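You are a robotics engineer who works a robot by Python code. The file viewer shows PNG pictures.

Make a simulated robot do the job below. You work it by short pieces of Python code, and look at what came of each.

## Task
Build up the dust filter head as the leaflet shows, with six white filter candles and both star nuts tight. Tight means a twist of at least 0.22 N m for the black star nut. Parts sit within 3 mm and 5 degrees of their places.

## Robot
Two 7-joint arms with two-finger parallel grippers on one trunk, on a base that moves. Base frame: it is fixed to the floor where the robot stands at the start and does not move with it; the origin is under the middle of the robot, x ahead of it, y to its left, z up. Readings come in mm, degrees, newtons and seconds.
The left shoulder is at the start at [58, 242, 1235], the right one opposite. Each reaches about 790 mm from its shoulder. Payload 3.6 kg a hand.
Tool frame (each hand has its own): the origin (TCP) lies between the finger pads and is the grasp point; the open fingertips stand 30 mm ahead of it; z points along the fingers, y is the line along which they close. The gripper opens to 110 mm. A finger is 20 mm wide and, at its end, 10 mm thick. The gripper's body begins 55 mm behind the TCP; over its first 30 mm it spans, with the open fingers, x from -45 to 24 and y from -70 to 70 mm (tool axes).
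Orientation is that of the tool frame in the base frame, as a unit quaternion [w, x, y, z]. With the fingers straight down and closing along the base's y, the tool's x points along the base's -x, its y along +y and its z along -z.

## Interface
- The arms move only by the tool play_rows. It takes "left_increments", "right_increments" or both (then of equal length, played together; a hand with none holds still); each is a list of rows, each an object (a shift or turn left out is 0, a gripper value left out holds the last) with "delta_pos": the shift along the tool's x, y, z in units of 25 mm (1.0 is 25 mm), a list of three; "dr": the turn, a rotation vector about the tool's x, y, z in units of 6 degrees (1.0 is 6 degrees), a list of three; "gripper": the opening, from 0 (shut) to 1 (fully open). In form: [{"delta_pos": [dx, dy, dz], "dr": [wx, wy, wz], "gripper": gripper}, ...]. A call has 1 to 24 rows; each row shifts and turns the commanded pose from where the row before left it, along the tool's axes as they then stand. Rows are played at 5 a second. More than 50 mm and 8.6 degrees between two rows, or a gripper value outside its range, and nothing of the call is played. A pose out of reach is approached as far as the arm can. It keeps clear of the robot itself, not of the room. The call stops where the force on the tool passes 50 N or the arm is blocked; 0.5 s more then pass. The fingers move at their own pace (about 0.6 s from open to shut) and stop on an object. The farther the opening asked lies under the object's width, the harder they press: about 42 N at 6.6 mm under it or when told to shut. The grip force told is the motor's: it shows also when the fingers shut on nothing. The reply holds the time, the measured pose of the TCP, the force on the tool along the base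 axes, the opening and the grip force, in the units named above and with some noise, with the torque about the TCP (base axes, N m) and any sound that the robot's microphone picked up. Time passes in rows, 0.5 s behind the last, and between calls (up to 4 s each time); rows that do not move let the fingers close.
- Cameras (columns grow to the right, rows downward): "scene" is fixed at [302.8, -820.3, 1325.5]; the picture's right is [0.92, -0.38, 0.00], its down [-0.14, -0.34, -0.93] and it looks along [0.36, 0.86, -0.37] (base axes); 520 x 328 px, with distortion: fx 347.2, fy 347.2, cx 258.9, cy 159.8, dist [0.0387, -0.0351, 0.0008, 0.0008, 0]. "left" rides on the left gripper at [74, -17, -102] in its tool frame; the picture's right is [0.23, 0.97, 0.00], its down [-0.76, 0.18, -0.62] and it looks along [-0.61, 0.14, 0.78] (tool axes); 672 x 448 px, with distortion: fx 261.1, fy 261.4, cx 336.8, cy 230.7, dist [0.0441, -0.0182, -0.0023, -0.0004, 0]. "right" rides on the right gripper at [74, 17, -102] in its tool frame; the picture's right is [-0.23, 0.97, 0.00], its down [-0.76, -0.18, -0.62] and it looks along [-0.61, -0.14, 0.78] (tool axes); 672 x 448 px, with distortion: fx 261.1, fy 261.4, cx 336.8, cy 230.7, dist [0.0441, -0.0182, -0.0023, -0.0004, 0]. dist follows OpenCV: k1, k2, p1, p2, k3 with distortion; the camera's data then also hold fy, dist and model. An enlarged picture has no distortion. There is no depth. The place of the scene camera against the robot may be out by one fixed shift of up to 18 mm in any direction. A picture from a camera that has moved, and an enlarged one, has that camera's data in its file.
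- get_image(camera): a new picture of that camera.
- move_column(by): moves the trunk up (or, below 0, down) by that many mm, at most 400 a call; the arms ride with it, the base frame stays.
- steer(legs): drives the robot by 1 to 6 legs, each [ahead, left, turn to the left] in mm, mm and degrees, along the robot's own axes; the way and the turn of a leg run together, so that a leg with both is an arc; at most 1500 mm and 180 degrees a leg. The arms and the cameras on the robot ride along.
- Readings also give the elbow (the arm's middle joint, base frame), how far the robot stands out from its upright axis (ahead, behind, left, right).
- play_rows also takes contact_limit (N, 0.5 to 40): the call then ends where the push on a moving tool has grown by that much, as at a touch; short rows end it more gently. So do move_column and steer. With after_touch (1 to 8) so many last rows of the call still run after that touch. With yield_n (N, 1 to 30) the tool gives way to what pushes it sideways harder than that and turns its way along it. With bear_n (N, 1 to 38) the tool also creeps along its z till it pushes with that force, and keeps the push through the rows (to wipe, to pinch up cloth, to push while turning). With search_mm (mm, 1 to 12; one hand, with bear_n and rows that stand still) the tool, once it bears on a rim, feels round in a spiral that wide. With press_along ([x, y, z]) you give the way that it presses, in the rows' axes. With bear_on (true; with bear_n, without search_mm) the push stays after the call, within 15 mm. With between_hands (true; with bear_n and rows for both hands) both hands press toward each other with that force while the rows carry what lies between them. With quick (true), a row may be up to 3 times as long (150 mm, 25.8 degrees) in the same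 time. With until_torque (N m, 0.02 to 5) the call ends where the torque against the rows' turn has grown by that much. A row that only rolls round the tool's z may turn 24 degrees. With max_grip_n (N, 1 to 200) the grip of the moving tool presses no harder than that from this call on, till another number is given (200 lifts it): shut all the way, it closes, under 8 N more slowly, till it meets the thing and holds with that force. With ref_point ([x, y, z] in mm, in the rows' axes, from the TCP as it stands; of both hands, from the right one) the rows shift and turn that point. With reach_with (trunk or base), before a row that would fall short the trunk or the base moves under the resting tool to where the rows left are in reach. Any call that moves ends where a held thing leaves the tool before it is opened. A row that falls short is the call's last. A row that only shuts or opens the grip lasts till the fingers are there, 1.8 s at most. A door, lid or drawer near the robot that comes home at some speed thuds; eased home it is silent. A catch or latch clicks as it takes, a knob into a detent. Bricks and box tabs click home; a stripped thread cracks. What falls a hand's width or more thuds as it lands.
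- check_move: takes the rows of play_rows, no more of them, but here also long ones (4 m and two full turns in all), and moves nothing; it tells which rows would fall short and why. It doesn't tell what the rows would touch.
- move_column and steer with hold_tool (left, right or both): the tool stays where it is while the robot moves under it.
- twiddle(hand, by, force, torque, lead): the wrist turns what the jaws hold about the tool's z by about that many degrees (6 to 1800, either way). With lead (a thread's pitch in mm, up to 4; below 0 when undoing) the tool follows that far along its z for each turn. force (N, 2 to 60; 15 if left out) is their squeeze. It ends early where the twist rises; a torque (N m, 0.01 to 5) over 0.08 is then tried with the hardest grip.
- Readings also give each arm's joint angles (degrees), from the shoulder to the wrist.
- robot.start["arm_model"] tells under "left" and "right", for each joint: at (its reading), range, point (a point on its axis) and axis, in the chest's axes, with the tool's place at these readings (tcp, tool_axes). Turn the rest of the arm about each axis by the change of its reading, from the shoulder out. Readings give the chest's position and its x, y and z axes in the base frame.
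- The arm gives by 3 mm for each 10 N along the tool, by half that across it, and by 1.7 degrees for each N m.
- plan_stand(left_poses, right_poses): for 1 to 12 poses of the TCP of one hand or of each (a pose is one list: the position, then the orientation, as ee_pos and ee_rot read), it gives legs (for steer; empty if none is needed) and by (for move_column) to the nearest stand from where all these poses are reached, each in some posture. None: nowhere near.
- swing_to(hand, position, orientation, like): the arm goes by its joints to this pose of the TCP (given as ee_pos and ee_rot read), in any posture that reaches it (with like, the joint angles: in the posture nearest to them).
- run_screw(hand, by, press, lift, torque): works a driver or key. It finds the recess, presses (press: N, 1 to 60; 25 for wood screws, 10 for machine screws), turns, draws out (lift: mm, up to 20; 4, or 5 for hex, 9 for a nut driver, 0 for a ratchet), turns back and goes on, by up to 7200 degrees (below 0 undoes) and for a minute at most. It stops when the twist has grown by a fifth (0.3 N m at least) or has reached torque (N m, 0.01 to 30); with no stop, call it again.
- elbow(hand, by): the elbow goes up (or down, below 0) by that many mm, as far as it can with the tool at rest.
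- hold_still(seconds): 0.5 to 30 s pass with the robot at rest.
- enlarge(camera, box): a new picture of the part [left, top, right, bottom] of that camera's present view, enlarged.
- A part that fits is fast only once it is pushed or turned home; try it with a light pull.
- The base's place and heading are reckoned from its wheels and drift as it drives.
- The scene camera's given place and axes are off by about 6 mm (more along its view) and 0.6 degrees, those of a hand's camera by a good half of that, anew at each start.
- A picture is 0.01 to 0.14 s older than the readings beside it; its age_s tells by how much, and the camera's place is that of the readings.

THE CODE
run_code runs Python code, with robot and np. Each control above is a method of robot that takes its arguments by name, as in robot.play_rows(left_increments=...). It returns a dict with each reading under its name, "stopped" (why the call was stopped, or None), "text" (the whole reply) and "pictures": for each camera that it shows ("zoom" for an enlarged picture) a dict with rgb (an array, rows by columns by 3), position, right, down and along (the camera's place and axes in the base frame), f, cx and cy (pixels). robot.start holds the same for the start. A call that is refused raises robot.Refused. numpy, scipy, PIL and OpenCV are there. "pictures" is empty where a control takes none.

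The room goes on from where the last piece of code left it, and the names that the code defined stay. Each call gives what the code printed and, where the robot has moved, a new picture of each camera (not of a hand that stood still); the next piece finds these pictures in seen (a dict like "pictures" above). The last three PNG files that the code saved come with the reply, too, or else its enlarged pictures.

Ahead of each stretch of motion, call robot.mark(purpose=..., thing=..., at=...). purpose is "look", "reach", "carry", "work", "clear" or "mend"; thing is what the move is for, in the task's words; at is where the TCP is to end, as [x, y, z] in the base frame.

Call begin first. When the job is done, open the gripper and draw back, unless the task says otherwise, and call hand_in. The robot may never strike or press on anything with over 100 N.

Request:
begin()

```text
The code runs in /workdir/runs/start0.
clock: 0.0
left_ee_pos: [329.8, 112.6, 1256.5]
left_ee_rot: [0.0, -0.001, 1.0, -0.001]
left_contact_force: [0.0, -0.2, 0.6]
left_moment: [0.02, -0.02, 0.0]
left_grip_width: 110.0
left_gripper_force: 0.0
left_joint angles: [124.4, 33.5, -79.1, 116.2, -101.7, 127.4, -136.7]
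left_elbow: [299.5, 388.6, 1369.8]
right_ee_pos: [330.4, -111.8, 1219.2]
right_ee_rot: [-0.001, 0.0, 1.0, -0.001]
right_contact_force: [0.5, 0.7, 0.3]
right_moment: [-0.01, -0.01, 0.06]
right_grip_width: 109.8
right_gripper_force: 0.0
right_joint angles: [119.4, 34.1, -79.4, 120.6, -104.1, 123.8, -132.3]
right_elbow: [307.7, -392.3, 1347.9]
trunk travel left (down, up): [-350.0, 413.0]
robot x, y, heading: [-2.0, -2.1, 0.3]
stands out: [394.0, 283.0, 455.0, 458.0]
chest position: [39.1, 0.1, 1236.4]
chest axes: [[0.9943, 0.0, -0.1068], [0.0, 1.0, 0.0], [0.1068, 0.0, 0.9943]]
at 0 s; pictures: scene, right, left
```

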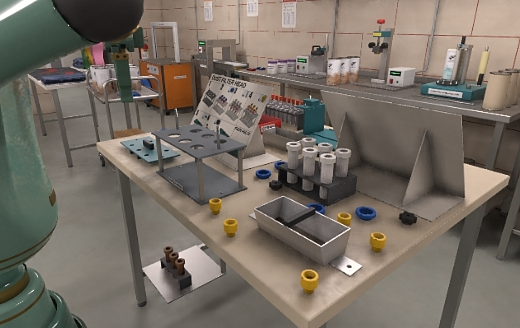

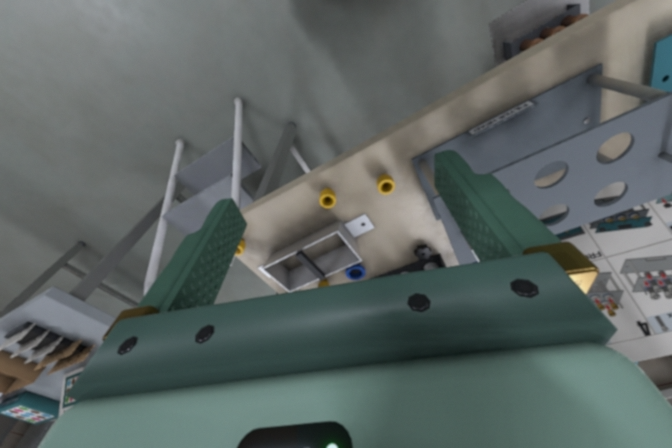

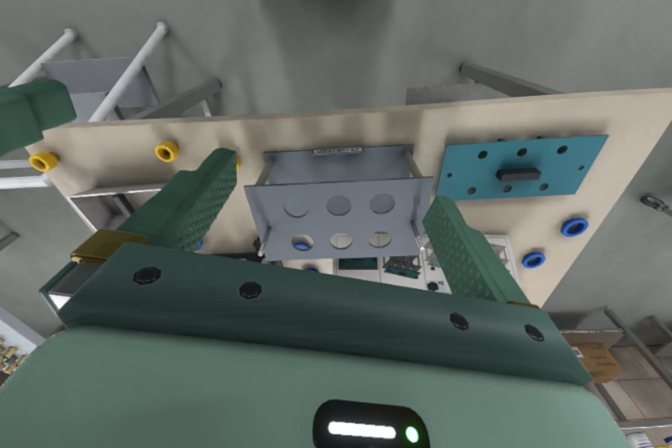

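```python
import os, json
from PIL import Image
print(robot.start.keys())
print(robot.start['arm_model'])
for k,v in robot.start['pictures'].items():
    print(k,{a:b for a,b in v.items() if a!='rgb'})
r=robot.enlarge(camera='scene',box=[185,65,285,165])
print(r['text'])
print(r['pictures'].keys())
z=r['pictures']['zoom']; print(z['rgb'].shape,{a:b for a,b in z.items() if a!='rgb'})
```

```text
dict_keys(['stopped', 'text', 'clock', 'left_ee_pos', 'left_ee_rot', 'left_contact_force', 'left_moment', 'left_grip_width', 'left_gripper_force', 'left_joint angles', 'left_elbow', 'right_ee_pos', 'right_ee_rot', 'right_contact_force', 'right_moment', 'right_grip_width', 'right_gripper_force', 'right_joint angles', 'right_elbow', 'trunk travel left (down, up)', 'robot x, y, heading', 'stands out', 'chest position', 'chest axes', 'pictures', 'arm_model'])
{'left': {'at': [124.45, 33.48, -79.07, 116.16, -101.7, 127.45, -136.71], 'range': [[-66.0, 170.0], [-23.0, 147.0], [-147.0, 147.0], [2.0, 144.0], [-164.0, 164.0], [-164.0, 164.0], [-172.0, 172.0]], 'point': [[19.4, 173.7, 0.2], [19.4, 241.7, 0.2], [83.8, 293.3, 44.4], [243.8, 389.9, 161.0], [266.3, 303.7, 198.4], [266.6, 112.1, 239.0], [272.5, 112.1, 184.3]], 'axis': [[0.0, -1.0, 0.0], [-0.566, 0.0, 0.8244], [-0.6876, -0.5516, -0.4721], [0.6419, -0.1581, -0.7503], [-0.0014, 0.9783, -0.2073], [0.5367, 0.6308, 0.5604], [-0.1065, 0.0002, 0.9943]], 'slides': [False, False, False, False, False, False, False], 'tcp': [286.8, 112.1, 50.1], 'tool_axes': [[-0.9943, -0.0007, -0.1065], [-0.0007, 1.0, -0.0003], [0.1065, -0.0002, -0.9943]]}, 'right': {'at': [119.36, 34.1, -79.37, 120.58, -104.05, 123.76, -132.32], 'range': [[-66.0, 170.0], [-23.0, 147.0], [-147.0, 147.0], [2.0, 144.0], [-164.0, 164.0], [-164.0, 164.0], [-172.0, 172.0]], 'point':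 [[19.4, -173.7, 0.2], [19.4, -241.7, 0.2], [86.9, -294.2, 38.3], [255.9, -392.9, 139.6], [276.9, -304.0, 171.3], [270.6, -110.9, 203.5], [276.5, -110.9, 148.8]], 'axis': [[0.0, -1.0, 0.0], [0.4907, 0.0, -0.8713], [0.7215, -0.5606, 0.4064], [-0.5724, -0.1527, 0.8056], [-0.0317, 0.9859, 0.1644], [-0.5838, 0.5828, -0.5653], [0.1063, 0.0003, -0.9943]], 'slides': [False, False, False, False, False, False, False], 'tcp': [290.8, -110.9, 14.6], 'tool_axes': [[-0.9943, -0.0005, -0.1063], [-0.0006, 1.0, 0.0002], [0.1063, 0.0003, -0.9943]]}}
scene {'position': array([ 302.8, -820.3, 1325.5]), 'right': array([ 0.924 , -0.3825,  0.    ]), 'down': array([-0.1402, -0.3386, -0.9304]), 'along': array([ 0.3559,  0.8597, -0.3665]), 'f': 347.2, 'cx': 258.9, 'cy': 159.8, 'fy': 347.2, 'dist': array([ 0.0387, -0.0351,  0.0008,  0.0008,  0.    ]), 'model': 'radial', 'age_s': 0.075}
right {'position': array([ 256.9,  -93.8, 1321.2]), 'right': array([2.277e-01, 9.738e-01, 6.000e-04]), 'down': array([ 0.7623, -0.1786,  0.6221]), 'along': array([ 0.6059, -0.1412, -0.7829]), 'f': 261.1, 'cx': 336.8, 'cy': 230.7, 'fy': 261.4, 'dist': array([ 0.0441, -0.0182, -0.0023, -0.0004,  0.    ]), 'model': 'radial', 'age_s': 0.096}
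left {'position': array([ 256.6,   95.5, 1355.7]), 'right': array([-2.268e-01,  9.740e-01,  3.000e-04]), 'down': array([0.7626, 0.1774, 0.622 ]), 'along': array([ 0.6057,  0.1413, -0.783 ]), 'f': 261.1, 'cx': 336.8, 'cy': 230.7, 'fy': 261.4, 'dist': array([ 0.0441, -0.0182, -0.0023, -0.0004,  0.    ]), 'model': 'radial', 'age_s': 0.095}
3.28 times; it has an f, cx and cy of its own
dict_keys(['zoom'])
(327, 520, 3) {'position': array([ 302.8, -820.3, 1325.5]), 'right': array([ 0.924 , -0.3825,  0.    ]), 'down': array([-0.1402, -0.3386, -0.9304]), 'along': array([ 0.3559,  0.8597, -0.3665]), 'f': 1139.2, 'cx': 338.2, 'cy': 310.4, 'age_s': 0.075}
at 0 s; pictures: 002_zoom.png
```

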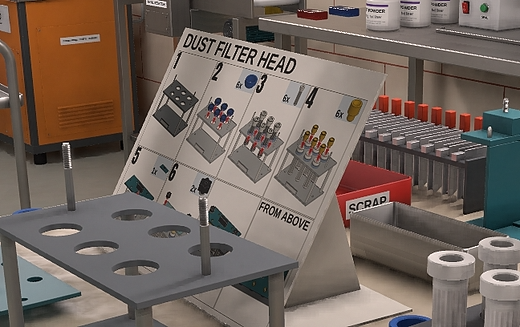

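```python
def zoom(cam,box,name=None,scale=2):
    r=robot.enlarge(camera=cam,box=box)
    z=r['pictures']['zoom']
    if name:
        im=Image.fromarray(z['rgb']); im=im.resize((int(im.width*scale),int(im.height*scale)),Image.LANCZOS); im.save(name)
    return z
z1=zoom('scene',[198,72,278,122],'a.png')
z2=zoom('scene',[190,105,270,155],'b.png')
z3=zoom('left',[330,225,550,325],'c.png')
```

```text
at 0 s; pictures: a.png, b.png, c.png
```

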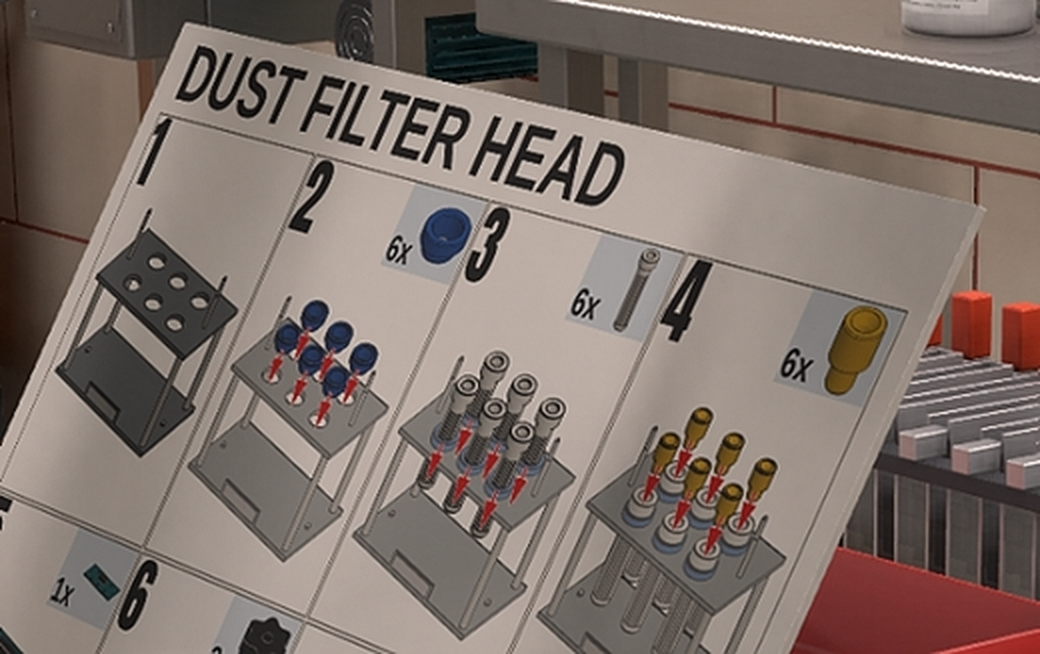

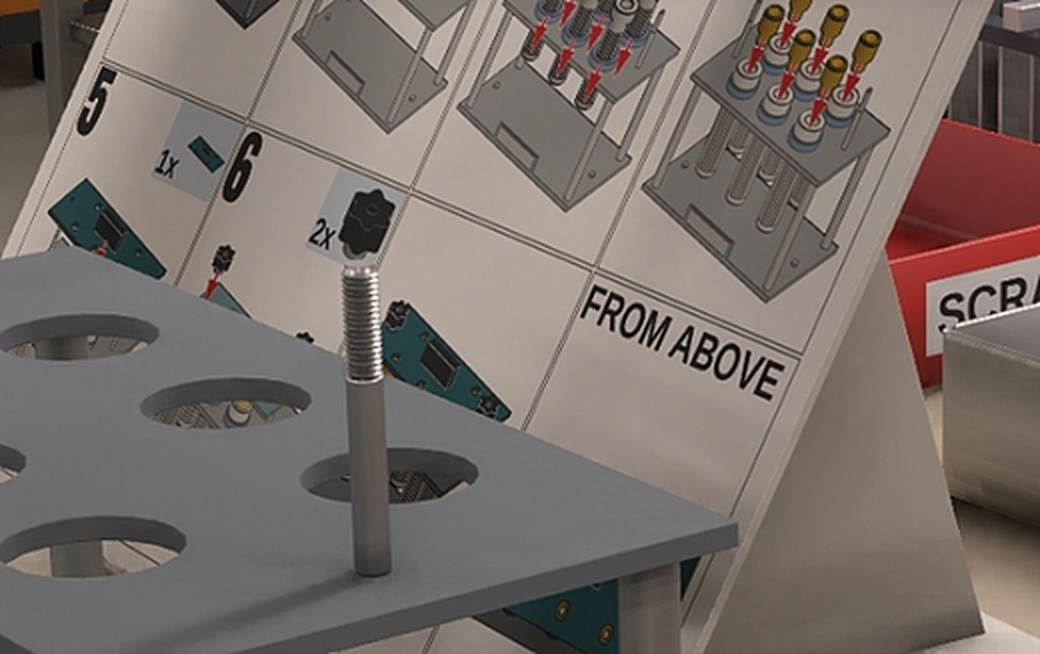

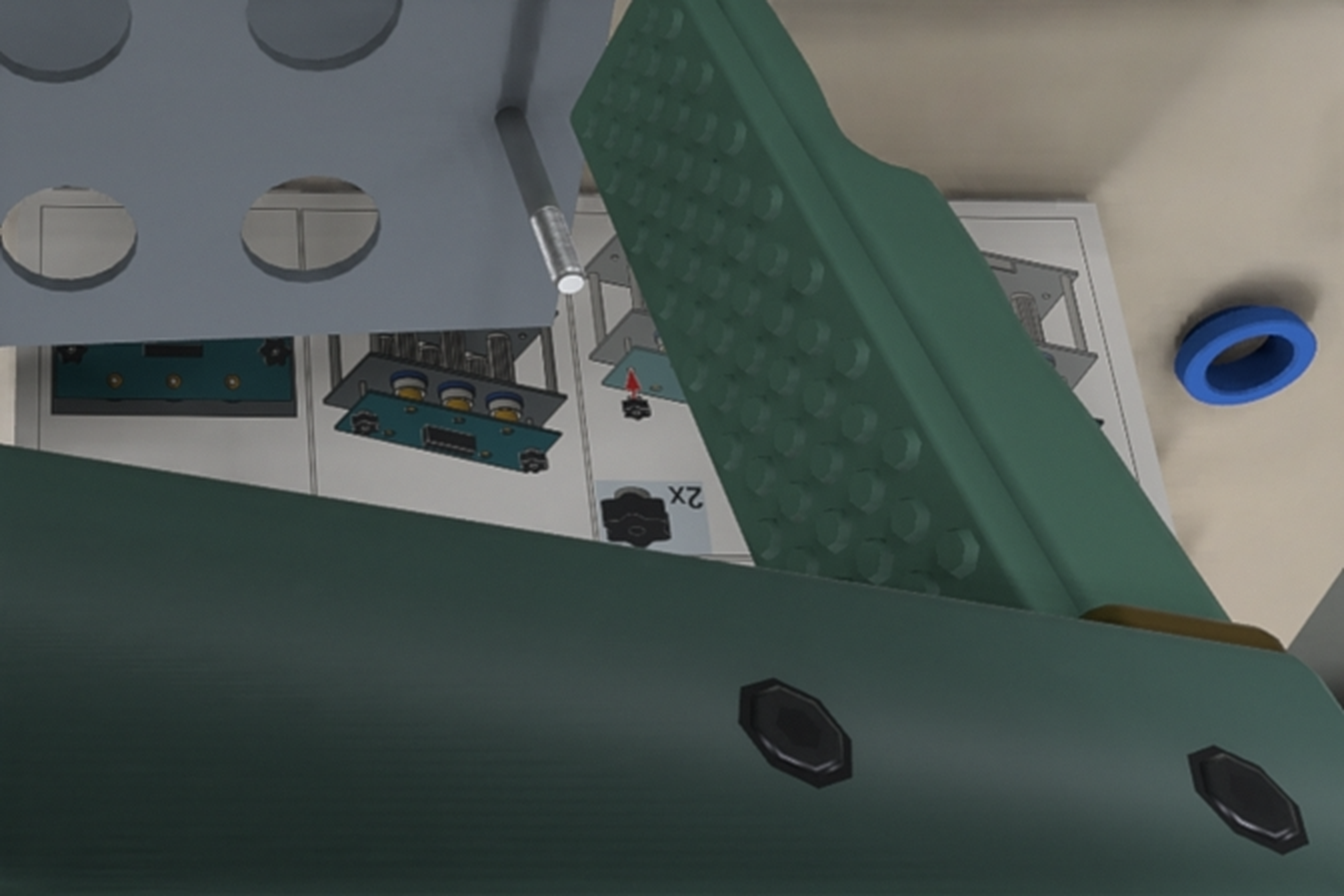

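```python
za=zoom('scene',[240,130,380,220],'a.png')
zb=zoom('scene',[290,185,440,305],'b.png')
zc=zoom('scene',[100,100,260,245],'c.png')
```

```text
at 0 s; pictures: a.png, b.png, c.png
```

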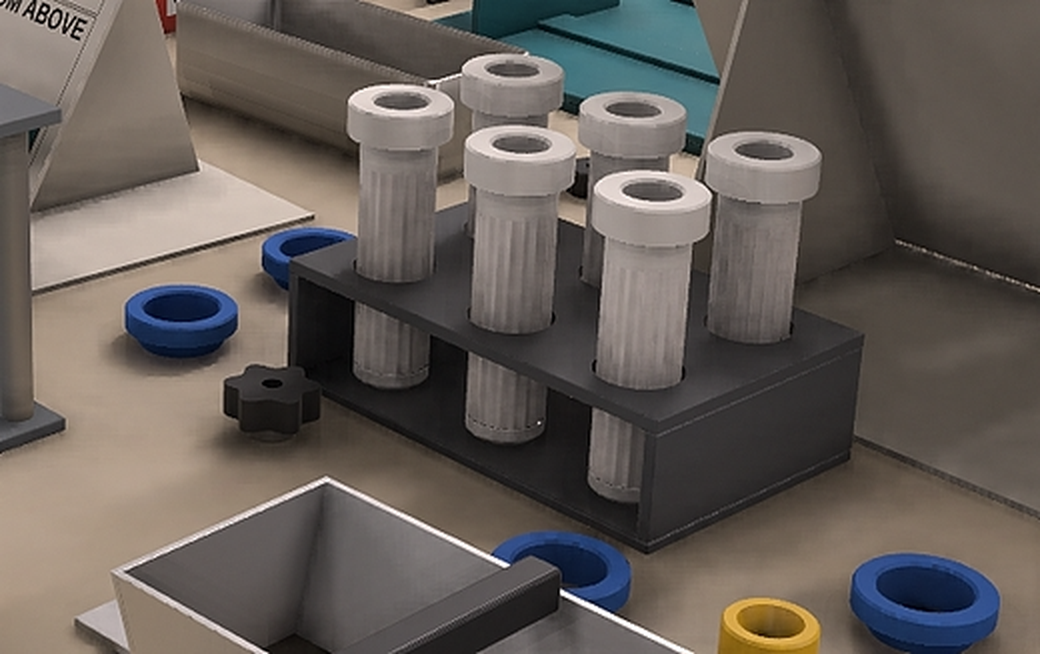

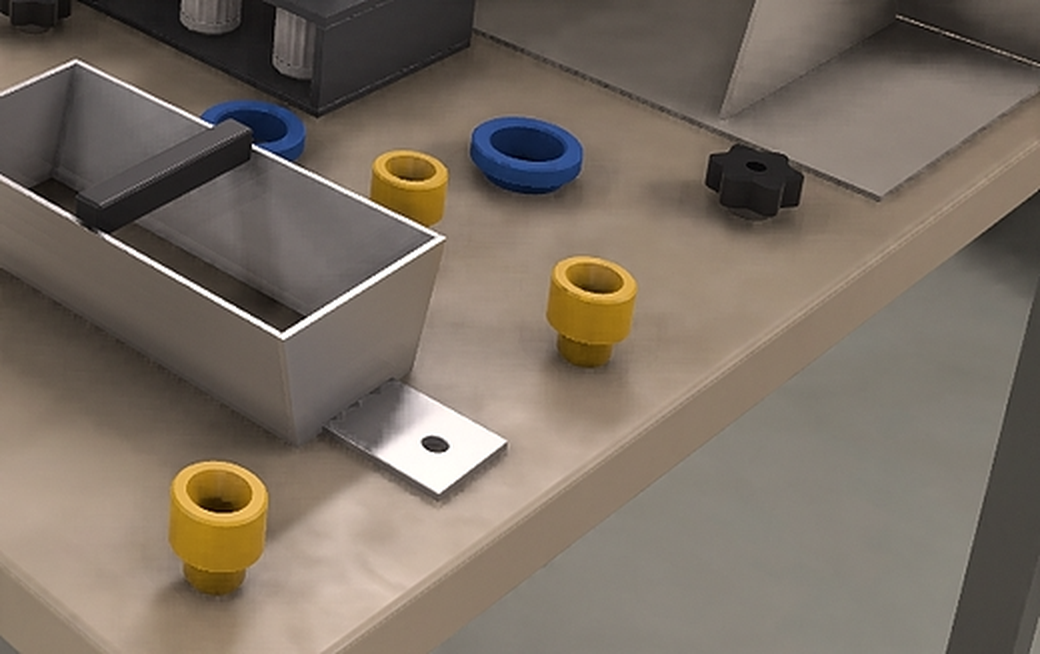

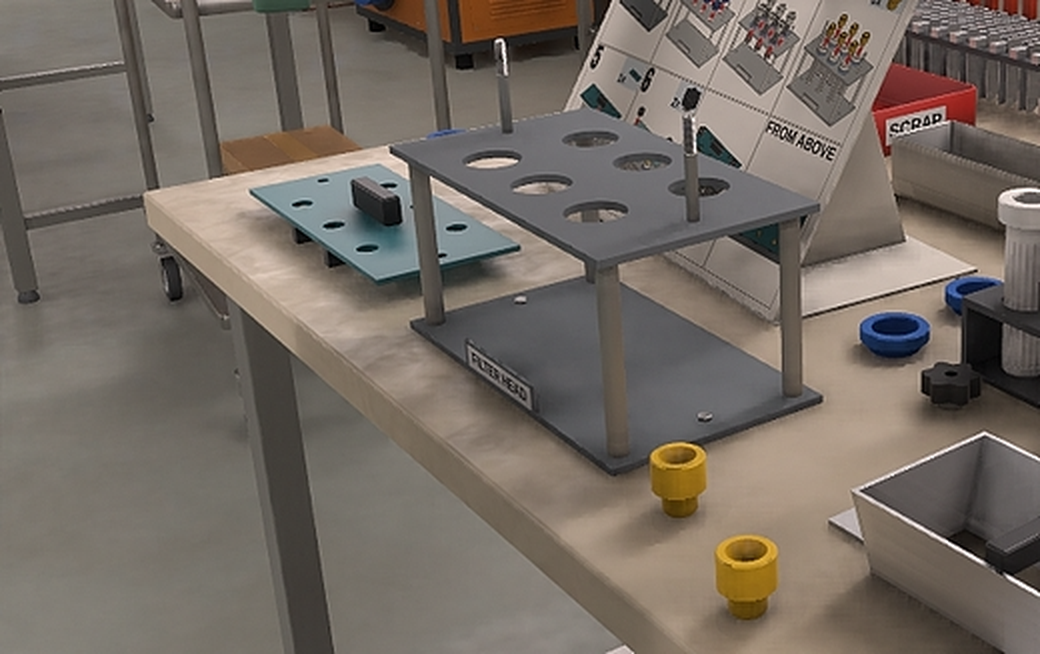

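```python
zr=zoom('right',[220,140,480,310],'a.png')
zl1=zoom('left',[220,120,450,280],'b.png')
zl2=zoom('left',[420,100,672,290],'c.png')
```

```text
at 0 s; pictures: a.png, b.png, c.png
```

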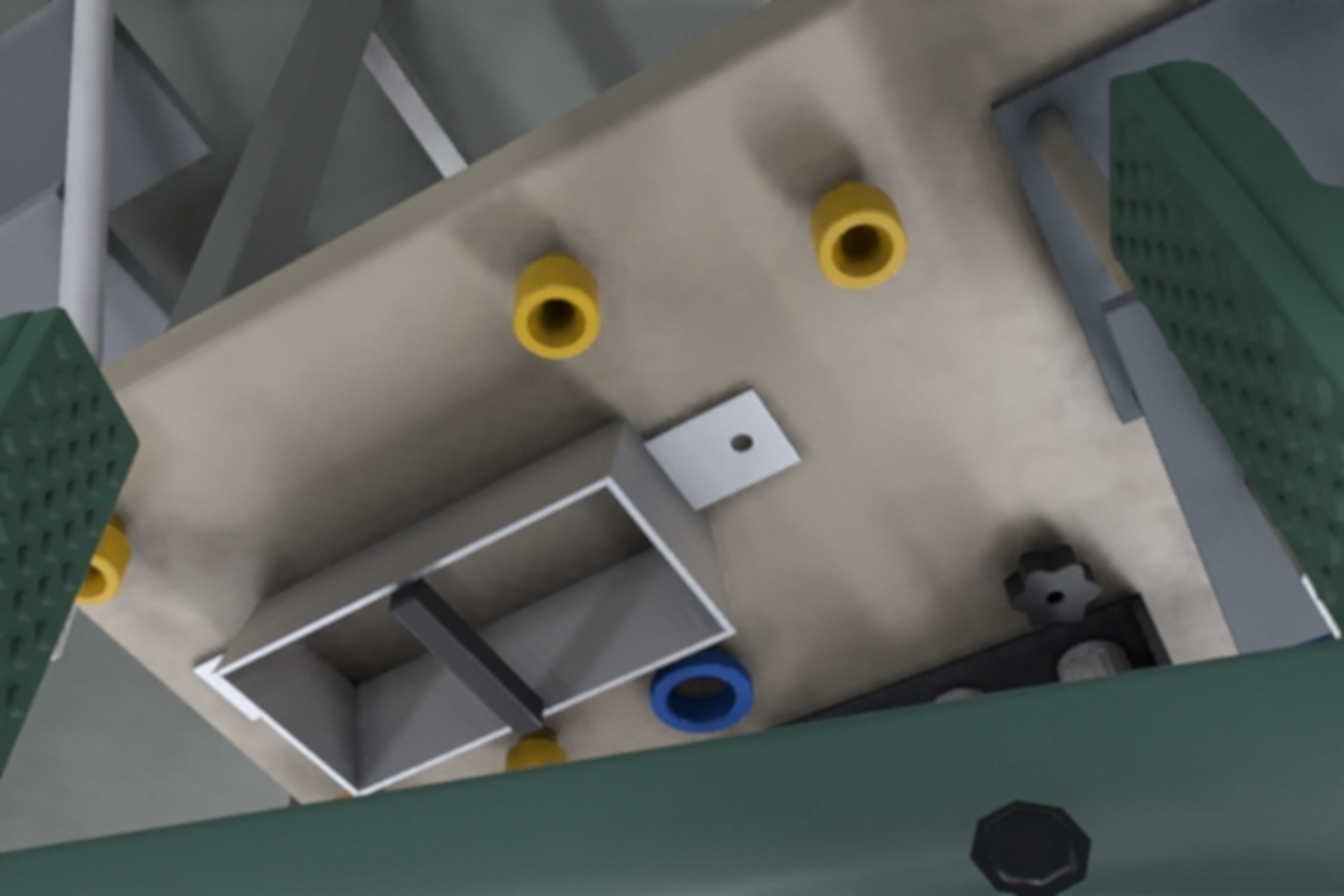

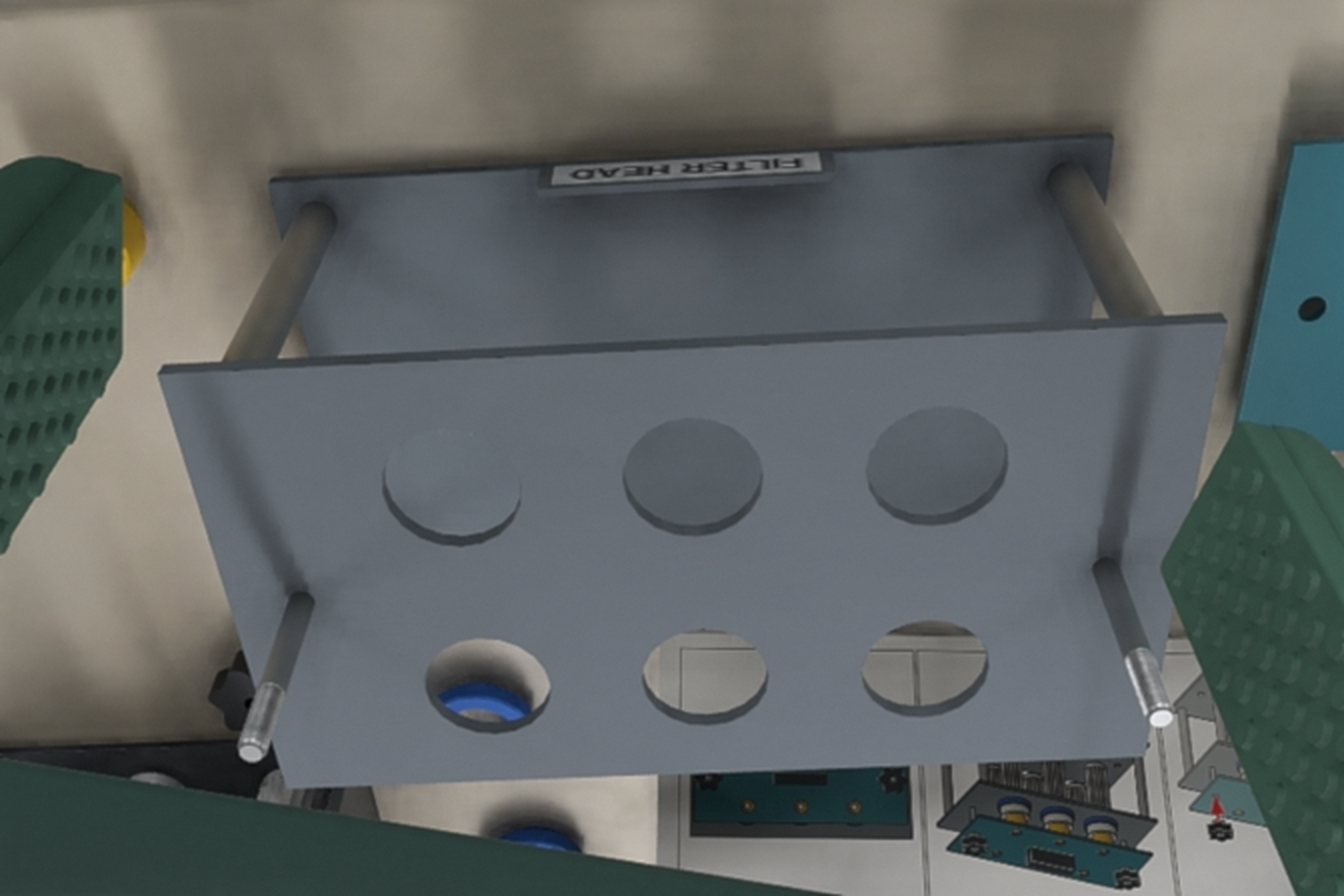

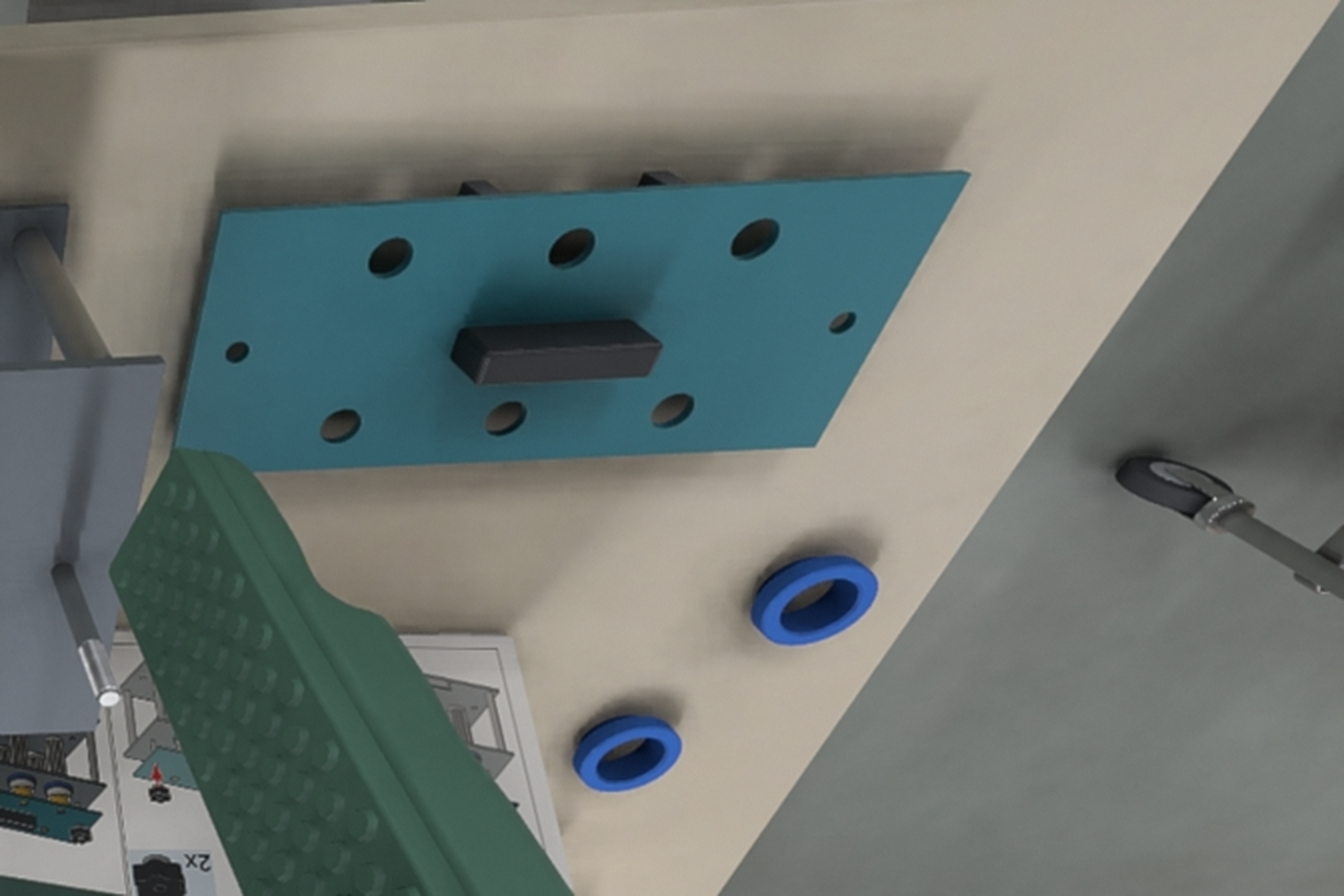

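```python
import cv2
from scipy.spatial.transform import Rotation as Rot
from scipy.optimize import least_squares
np.set_printoptions(precision=1,suppress=True,linewidth=160)
def ray(c,u,v,s=1):
    # s: scale of the saved picture
    if s!=1:
        u=(u+0.5)/s-0.5; v=(v+0.5)/s-0.5
    fy=c.get('fy',c['f'])
    if c.get('dist') is not None and np.any(c.get('dist')):
        K=np.array([[c['f'],0,c['cx']],[0,fy,c['cy']],[0,0,1]])
        x,y=cv2.undistortPoints(np.array([[[u,v]]],float),K,np.array(c['dist'],float))[0,0]
    else:
        x=(u-c['cx'])/c['f']; y=(v-c['cy'])/fy
    d=np.array(c['right'])*x+np.array(c['down'])*y+np.array(c['along'])
    return np.array(c['position'],float),d/np.linalg.norm(d)
def onz(c,u,v,z,s=1):
    o,d=ray(c,u,v,s); return o+d*(z-o[2])/d[2]
def tri(*rays):
    A=np.zeros((3,3)); b=np.zeros(3)
    for o,d in rays:
        M=np.eye(3)-np.outer(d,d); A+=M; b+=M@o
    p=np.linalg.solve(A,b)
    return p,[float(np.linalg.norm(np.cross(p-o,d)).round(1)) for o,d in rays]
def proj(c,P,s=1):
    P=np.atleast_2d(np.array(P,float))-np.array(c['position'])
    X=P@np.array(c['right']);Y=P@np.array(c['down']);Z=P@np.array(c['along'])
    x=X/Z;y=Y/Z
    if c.get('dist') is not None:
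        k1,k2,p1,p2,k3=c['dist']; r2=x*x+y*y; rad=1+k1*r2+k2*r2*r2+k3*r2**3
        x,y=x*rad+2*p1*x*y+p2*(r2+2*x*x), y*rad+p1*(r2+2*y*y)+2*p2*x*y
    uv=np.stack([c['f']*x+c['cx'],c.get('fy',c['f'])*y+c['cy']],1)
    return (uv+0.5)*s-0.5
pairs={'stud R top':((690,88+18),(253,750)),'stud R base':((693,219),(301,600)),'stud L top':((501,40),(1160,717)),'stud L base':((507,131),(1106,567)),
'top FR':((597,260),(160,372)),'top FL':((390,146),(1226,321)),'top BR':((820,204),(287,787)),
'base FR':((613,468),(270,183)),'base FL':((411,322),(1112,138)),
'hole FR':((596,211),(452,486)),'hole FM':((542,183),(693,476)),'hole FL':((492,159),(937,465)),'hole BR':((699,186),(488,685)),'hole BM':((642,161),(705,676)),'hole BL':((590,139),(925,667))}
for k,(a,b) in pairs.items():
    print(k,*tri(ray(zc,*a,2),ray(zl1,*b,2)))
print('y1',*tri(ray(zc,678,457,2),ray(zr,860,246,2)))
print('y2',*tri(ray(zc,746,550,2),ray(zr,556,319,2)))
print('nut1',*tri(ray(zc,950,369,2),ray(zr,1055,597,2)))
print('tabhole',*tri(ray(zc,829,523,2),ray(zr,752,390,2)))
print('base FR',*tri(ray(zc,613,468,2),ray(zr,993,107,2)))
print('plate FR',*tri(ray(zc,378,280,2),ray(zl2,221,212,2)))
print('plate FL',*tri(ray(zc,249,189,2),ray(zl2,969,174,2)))
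```

```text
stud R top [ 542.8   46.8 1076.4] [1.6, 1.6]
stud R base [ 543.1   46.  1008.2] [0.9, 0.9]
stud L top [ 474.7  271.9 1075.7] [1.7, 1.7]
stud L base [ 474.2  273.  1010.2] [2.6, 2.6]
top FR [ 474.9    3.9 1006.9] [1.1, 1.1]
top FL [ 394.1  272.5 1008.4] [3.0, 3.0]
top BR [ 625.    46.8 1006.6] [0.8, 0.8]
base FR [476.2   4.2 873.8] [1.5, 1.5]
base FL [395.  274.2 874.9] [3.4, 3.4]
hole FR [ 493.    84.4 1007.6] [1.0, 1.0]
hole FM [ 473.3  149.4 1008.5] [1.4, 1.4]
hole FL [ 453.3  214.2 1008.7] [2.3, 2.3]
hole BR [ 564.2  105.2 1008. ] [0.7, 0.7]
hole BM [ 544.2  170.  1008.6] [1.1, 1.1]
hole BL [ 524.3  235.  1008.7] [1.8, 1.8]
y1 [498.3 -60.7 908.1] [0.2, 0.2]
y2 [ 502.7 -168.8  908.6] [0.1, 0.1]
nut1 [693.6   2.1 898.6] [1.6, 1.6]
tabhole [ 570.9 -107.3  875.7] [1.1, 1.1]
base FR [472.2  -8.3 880. ] [0.1, 0.1]
plate FR [378.9 325.3 891. ] [3.2, 3.2]
plate FL [300.8 588.2 891.4] [5.3, 5.3]
at 0 s; pictures: none, as the robot has not moved
```

```python
print('rings')
for n,c,u,v in [('r1',za,182,304),('r2',za,312,245),('r3',za,563,558),('r4',za,925,582),('r5',zl2,816,603),('r6',zl2,628,755)]:
    print(n,onz(c,u,v,885,2))
print('r3',*tri(ray(za,563,558,2),ray(zr,702,694,2)))
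print('r1',*tri(ray(za,182,304,2),ray(zl1,486,715,2)))
print('yellow')
for n,c,u,v in [('y3',zb,219,486),('y4',zb,593,276),('y5',zb,409,167)]:
    print(n,onz(c,u,v,908,2))
print('nut2',onz(zb,756,166,898,2))
print('candles')
for zz in (985,990,995):
  print(zz,[onz(za,u,v,zz,2) for u,v in [(401,100),(520,141),(652,190),(513,68),(633,108),(765,149)]])
print('rack corners',onz(za,646,552,870,2),onz(za,850,458,870,2),onz(za,290,365,870,2))
sc=robot.start['pictures']['scene']
print('table',[onz(sc,u,v,870) for u,v in [(97,144),(308,321),(509,176)]])
print('leaflet base',onz(zc,778,320,870,2),onz(zc,976,270,870,2),onz(zl2,513,635,875,2))
zd=zoom('scene',[270,120,350,170],'a.png')
ze=zoom('scene',[320,80,520,230],'b.png')
zf=zoom('left',[0,110,260,320],'c.png')
```

```text
rings
r1 [703.7 112.  885. ]
r2 [786.1 151.9 885. ]
r3 [ 739.6 -147.1  885. ]
r4 [ 847. -210.  885.]
r5 [493.4 697.1 885. ]
r6 [602.5 678.4 885. ]
r3 [ 731.  -157.4  889.4] [3.0, 3.0]
r1 [699.8 110.5 882.6] [4.5, 4.5]
yellow
y3 [ 579.2 -388.3  908. ]
y4 [ 773.8 -338.   908. ]
y5 [ 756.6 -242.5  908. ]
nut2 [ 907.9 -285.9  898. ]
candles
985 [array([780.7,  61.4, 985. ]), array([800.8,  -1.5, 985. ]), array([819.1, -68.2, 985. ]), array([845.4,  80.8, 985. ]), array([864.3,  15.7, 985. ]), array([885.3, -46.6, 985. ])]
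990 [array([773.7,  48.4, 990. ]), array([793.5, -13.6, 990. ]), array([811.5, -79.3, 990. ]), array([837.4,  67.6, 990. ]), array([856.1,   3.4, 990. ]), array([876.8, -58. , 990. ])]
995 [array([766.7,  35.5, 995. ]), array([786.2, -25.6, 995. ]), array([804. , -90.3, 995. ]), array([829.4,  54.4, 995. ]), array([847.8,  -8.9, 995. ]), array([868.2, -69.3, 995. ])]
rack corners [ 785. -132.  870.] [901.4 -98.  870. ] [734.3  65.8 870. ]
table [array([209.8, 658.2, 870. ]), array([ 543.9, -447.7,  870. ]), array([1424.1, -183.2,  870. ])]
leaflet base [641.4 184.4 870. ] [819.3 219.1 870. ] [549.9 578.2 875. ]
at 0 s; pictures: a.png, b.png, c.png
```

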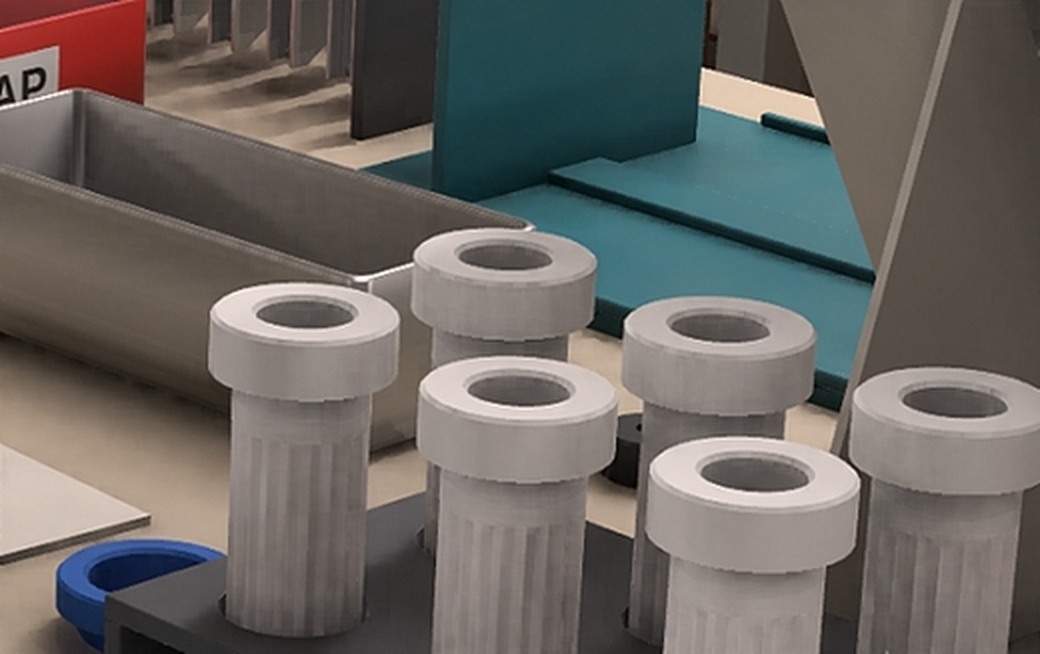

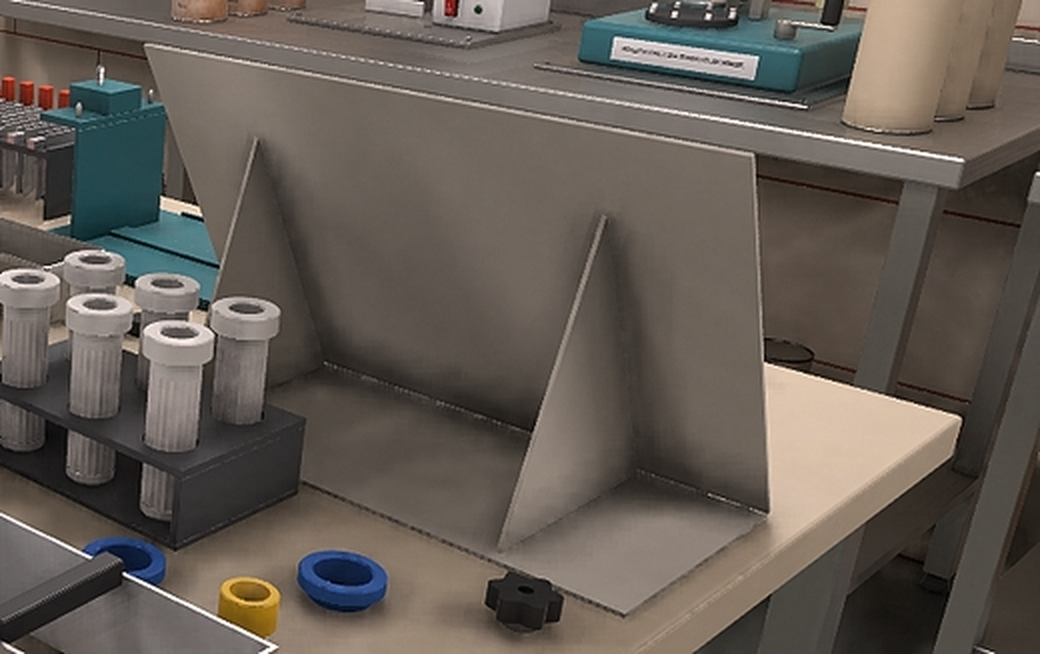

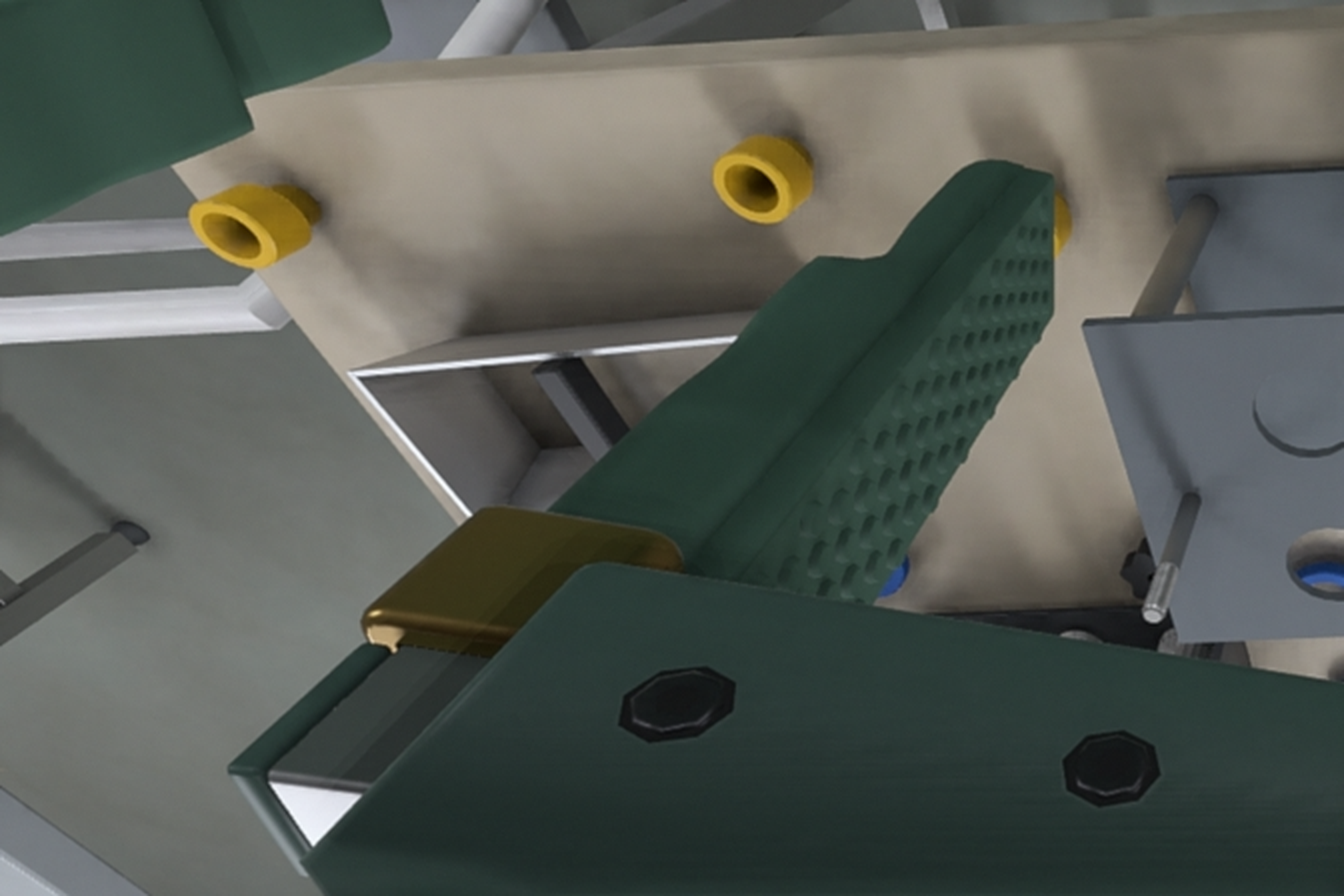

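```python
th=np.arctan2(0.290,0.957)
N=np.array([np.cos(th),np.sin(th),0]);U=np.array([-np.sin(th),np.cos(th),0]);Zv=np.array([0,0,1.])
def nu(p): return np.array([np.dot(p,N),np.dot(p,U),p[2]])
def xy(n,u,z): return N*n+U*u+Zv*z
def topmap(c,z,n0=300,n1=1100,u0=-650,u1=650,res=1.0):
    ns=np.arange(n1,n0,-res); us=np.arange(u1,u0,-res)
    nn,uu=np.meshgrid(ns,us,indexing='ij')
    P=nn[...,None]*N+uu[...,None]*U+Zv*z
    uv=proj(c,P.reshape(-1,3)).reshape(*nn.shape,2).astype(np.float32)
    return cv2.remap(c['rgb'],uv[...,0],uv[...,1],cv2.INTER_CUBIC)
P0=robot.start['pictures']
Image.fromarray(topmap(P0['scene'],870)).save('a.png')
Image.fromarray(topmap(P0['left'],870)).save('b.png')
zg=zoom('scene',[0,130,260,328],'c.png')
def qdown(yaw):
    # fingers down; yaw 0: closing along base y
    R=Rot.from_euler('z',yaw,degrees=True)*Rot.from_matrix([[-1,0,0],[0,1,0],[0,0,-1]])
    x,y,z,w=R.as_quat(); return [w,x,y,z]
def pose(n,u,z,yaw=0): return [float(a) for a in list(xy(n,u,z))+qdown(17+yaw)]
Lp=[pose(674,524,900),pose(773,474,900),pose(510,340,920),pose(497,70,1040),pose(571,70,1040),pose(533,5,1130)]
Rp=[pose(786,-537,905),pose(821,-178,1000),pose(821,-178,1130),pose(442,-539,905),pose(497,70,1180),pose(571,70,1180),pose(497,-63,1180),pose(796,-83,900)]
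for a in [dict(left_poses=Lp),dict(right_poses=Rp),dict(left_poses=Lp,right_poses=Rp)]:
    r=robot.plan_stand(**a); print(r['text'])
```

```text
legs: [[75.0, 75.0, 0.0]]
by: -200.0
legs: [[225.0, -75.0, 0.0], [0.0, 0.0, 60.0]]
by: 0.0
legs: None
by: None
at 0 s; pictures: scene, a.png, b.png, c.png
```

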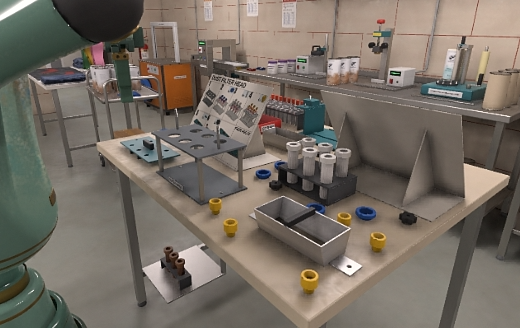

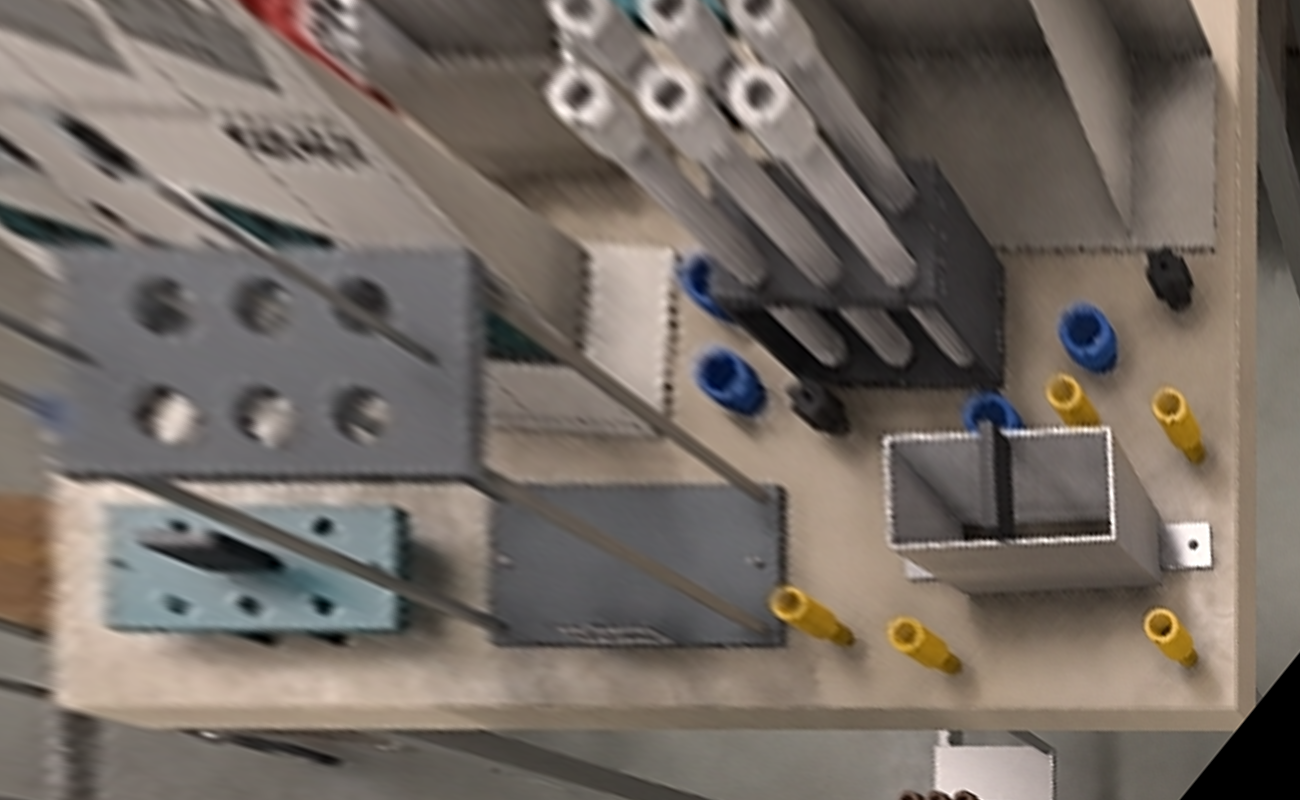

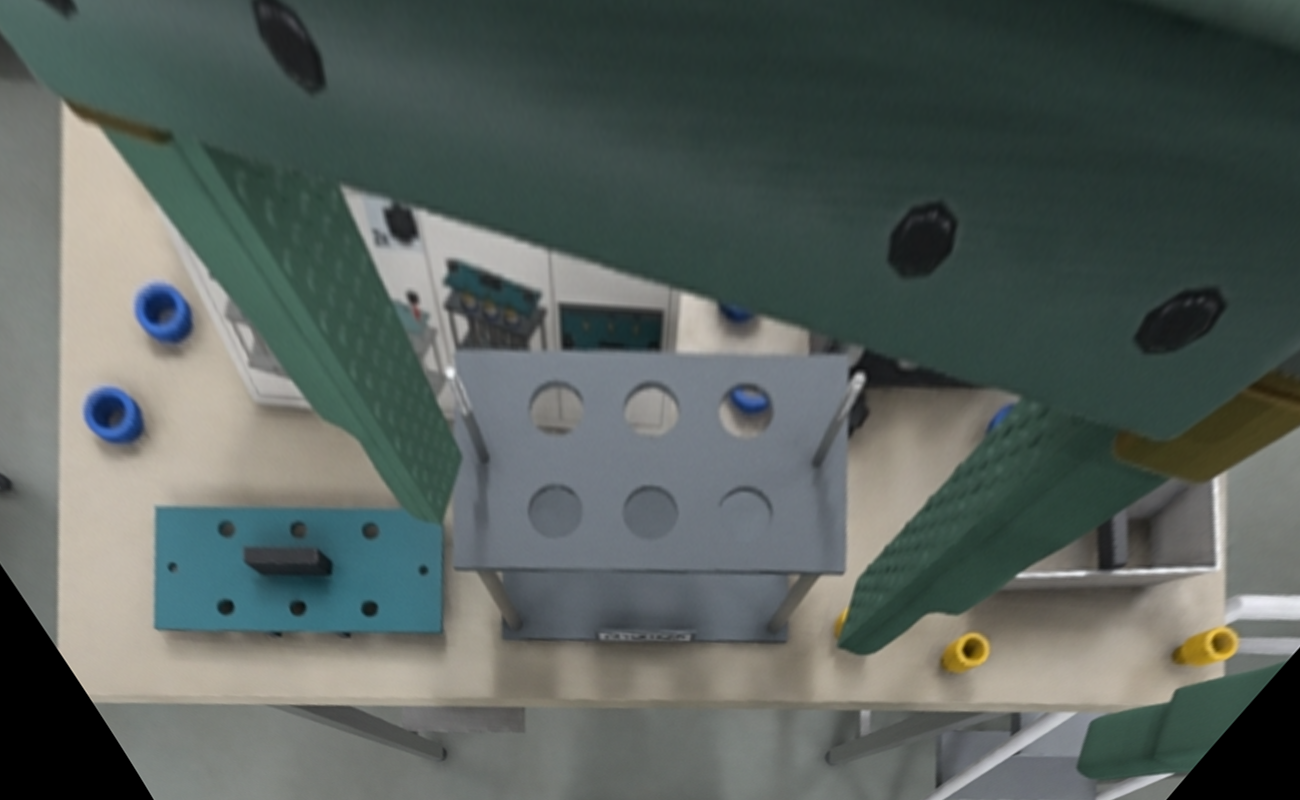

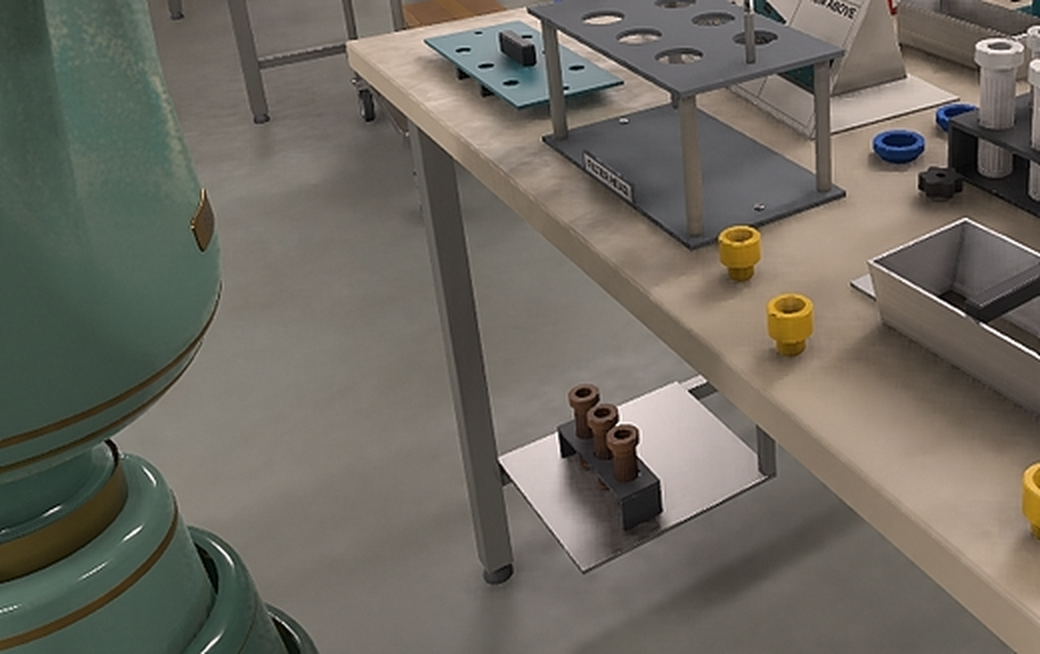

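```python
for (u,v) in [(221,270),(215,200),(150,0),(178,500),(250,590),(318,645)]:
    o,d=ray(zg,u,v,2)
    t=-(o[:2]@d[:2])/(d[:2]@d[:2]); p=o+t*d
    print((u,v),'radius',np.hypot(*p[:2]).round(0),'z',p[2].round(0),p)
for z in (900,1000,1150):
  for x in (550,600,650,700,750,800,850):
    r=robot.plan_stand(right_poses=[[x,-242,z]+[float(a) for a in qdown(0)]]); print(x,z,r['text'].replace('\n',' '))
```

```text
(221, 270) radius 145.0 z 911.0 [142.   26.9 911. ]
(215, 200) radius 151.0 z 965.0 [148.4  27.  965.1]
(150, 0) radius 141.0 z 1111.0 [ 138.6   26.9 1111.1]
(178, 500) radius 83.0 z 732.0 [ 80.7  21.3 731.8]
(250, 590) radius 113.0 z 631.0 [110.2  25.1 630.7]
(318, 645) radius 149.0 z 557.0 [146.8  27.  556.6]
550 900 legs: [] by: -100.0
600 900 legs: [] by: -200.0
650 900 legs: [[150.0, 0.0, 0.0]] by: 0.0
700 900 legs: [[150.0, 0.0, 0.0]] by: -100.0
750 900 legs: [[150.0, 0.0, 0.0]] by: -200.0
800 900 legs: [[300.0, -75.0, 0.0]] by: 0.0
850 900 legs: [[225.0, 0.0, 0.0], [0.0, 0.0, 15.0]] by: -100.0
550 1000 legs: [] by: -100.0
600 1000 legs: [[75.0, 0.0, 0.0]] by: 0.0
650 1000 legs: [[150.0, 0.0, 0.0]] by: 0.0
700 1000 legs: [[150.0, 0.0, 0.0]] by: -100.0
750 1000 legs: [[225.0, 0.0, 0.0]] by: 0.0
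800 1000 legs: [[300.0, -75.0, 0.0]] by: 0.0
850 1000 legs: [[225.0, 0.0, 0.0], [0.0, 0.0, 15.0]] by: -100.0
550 1150 legs: [[75.0, 0.0, 0.0]] by: 0.0
600 1150 legs: [[75.0, 0.0, 0.0]] by: 0.0
650 1150 legs: [[150.0, 0.0, 0.0]] by: 0.0
700 1150 legs: [[225.0, 0.0, 0.0]] by: 0.0
750 1150 legs: [[225.0, 0.0, 0.0]] by: 0.0
800 1150 legs: [[300.0, -75.0, 0.0]] by: 0.0
850 1150 legs: [[375.0, -150.0, 0.0]] by: 0.0
at 0 s; pictures: scene
```

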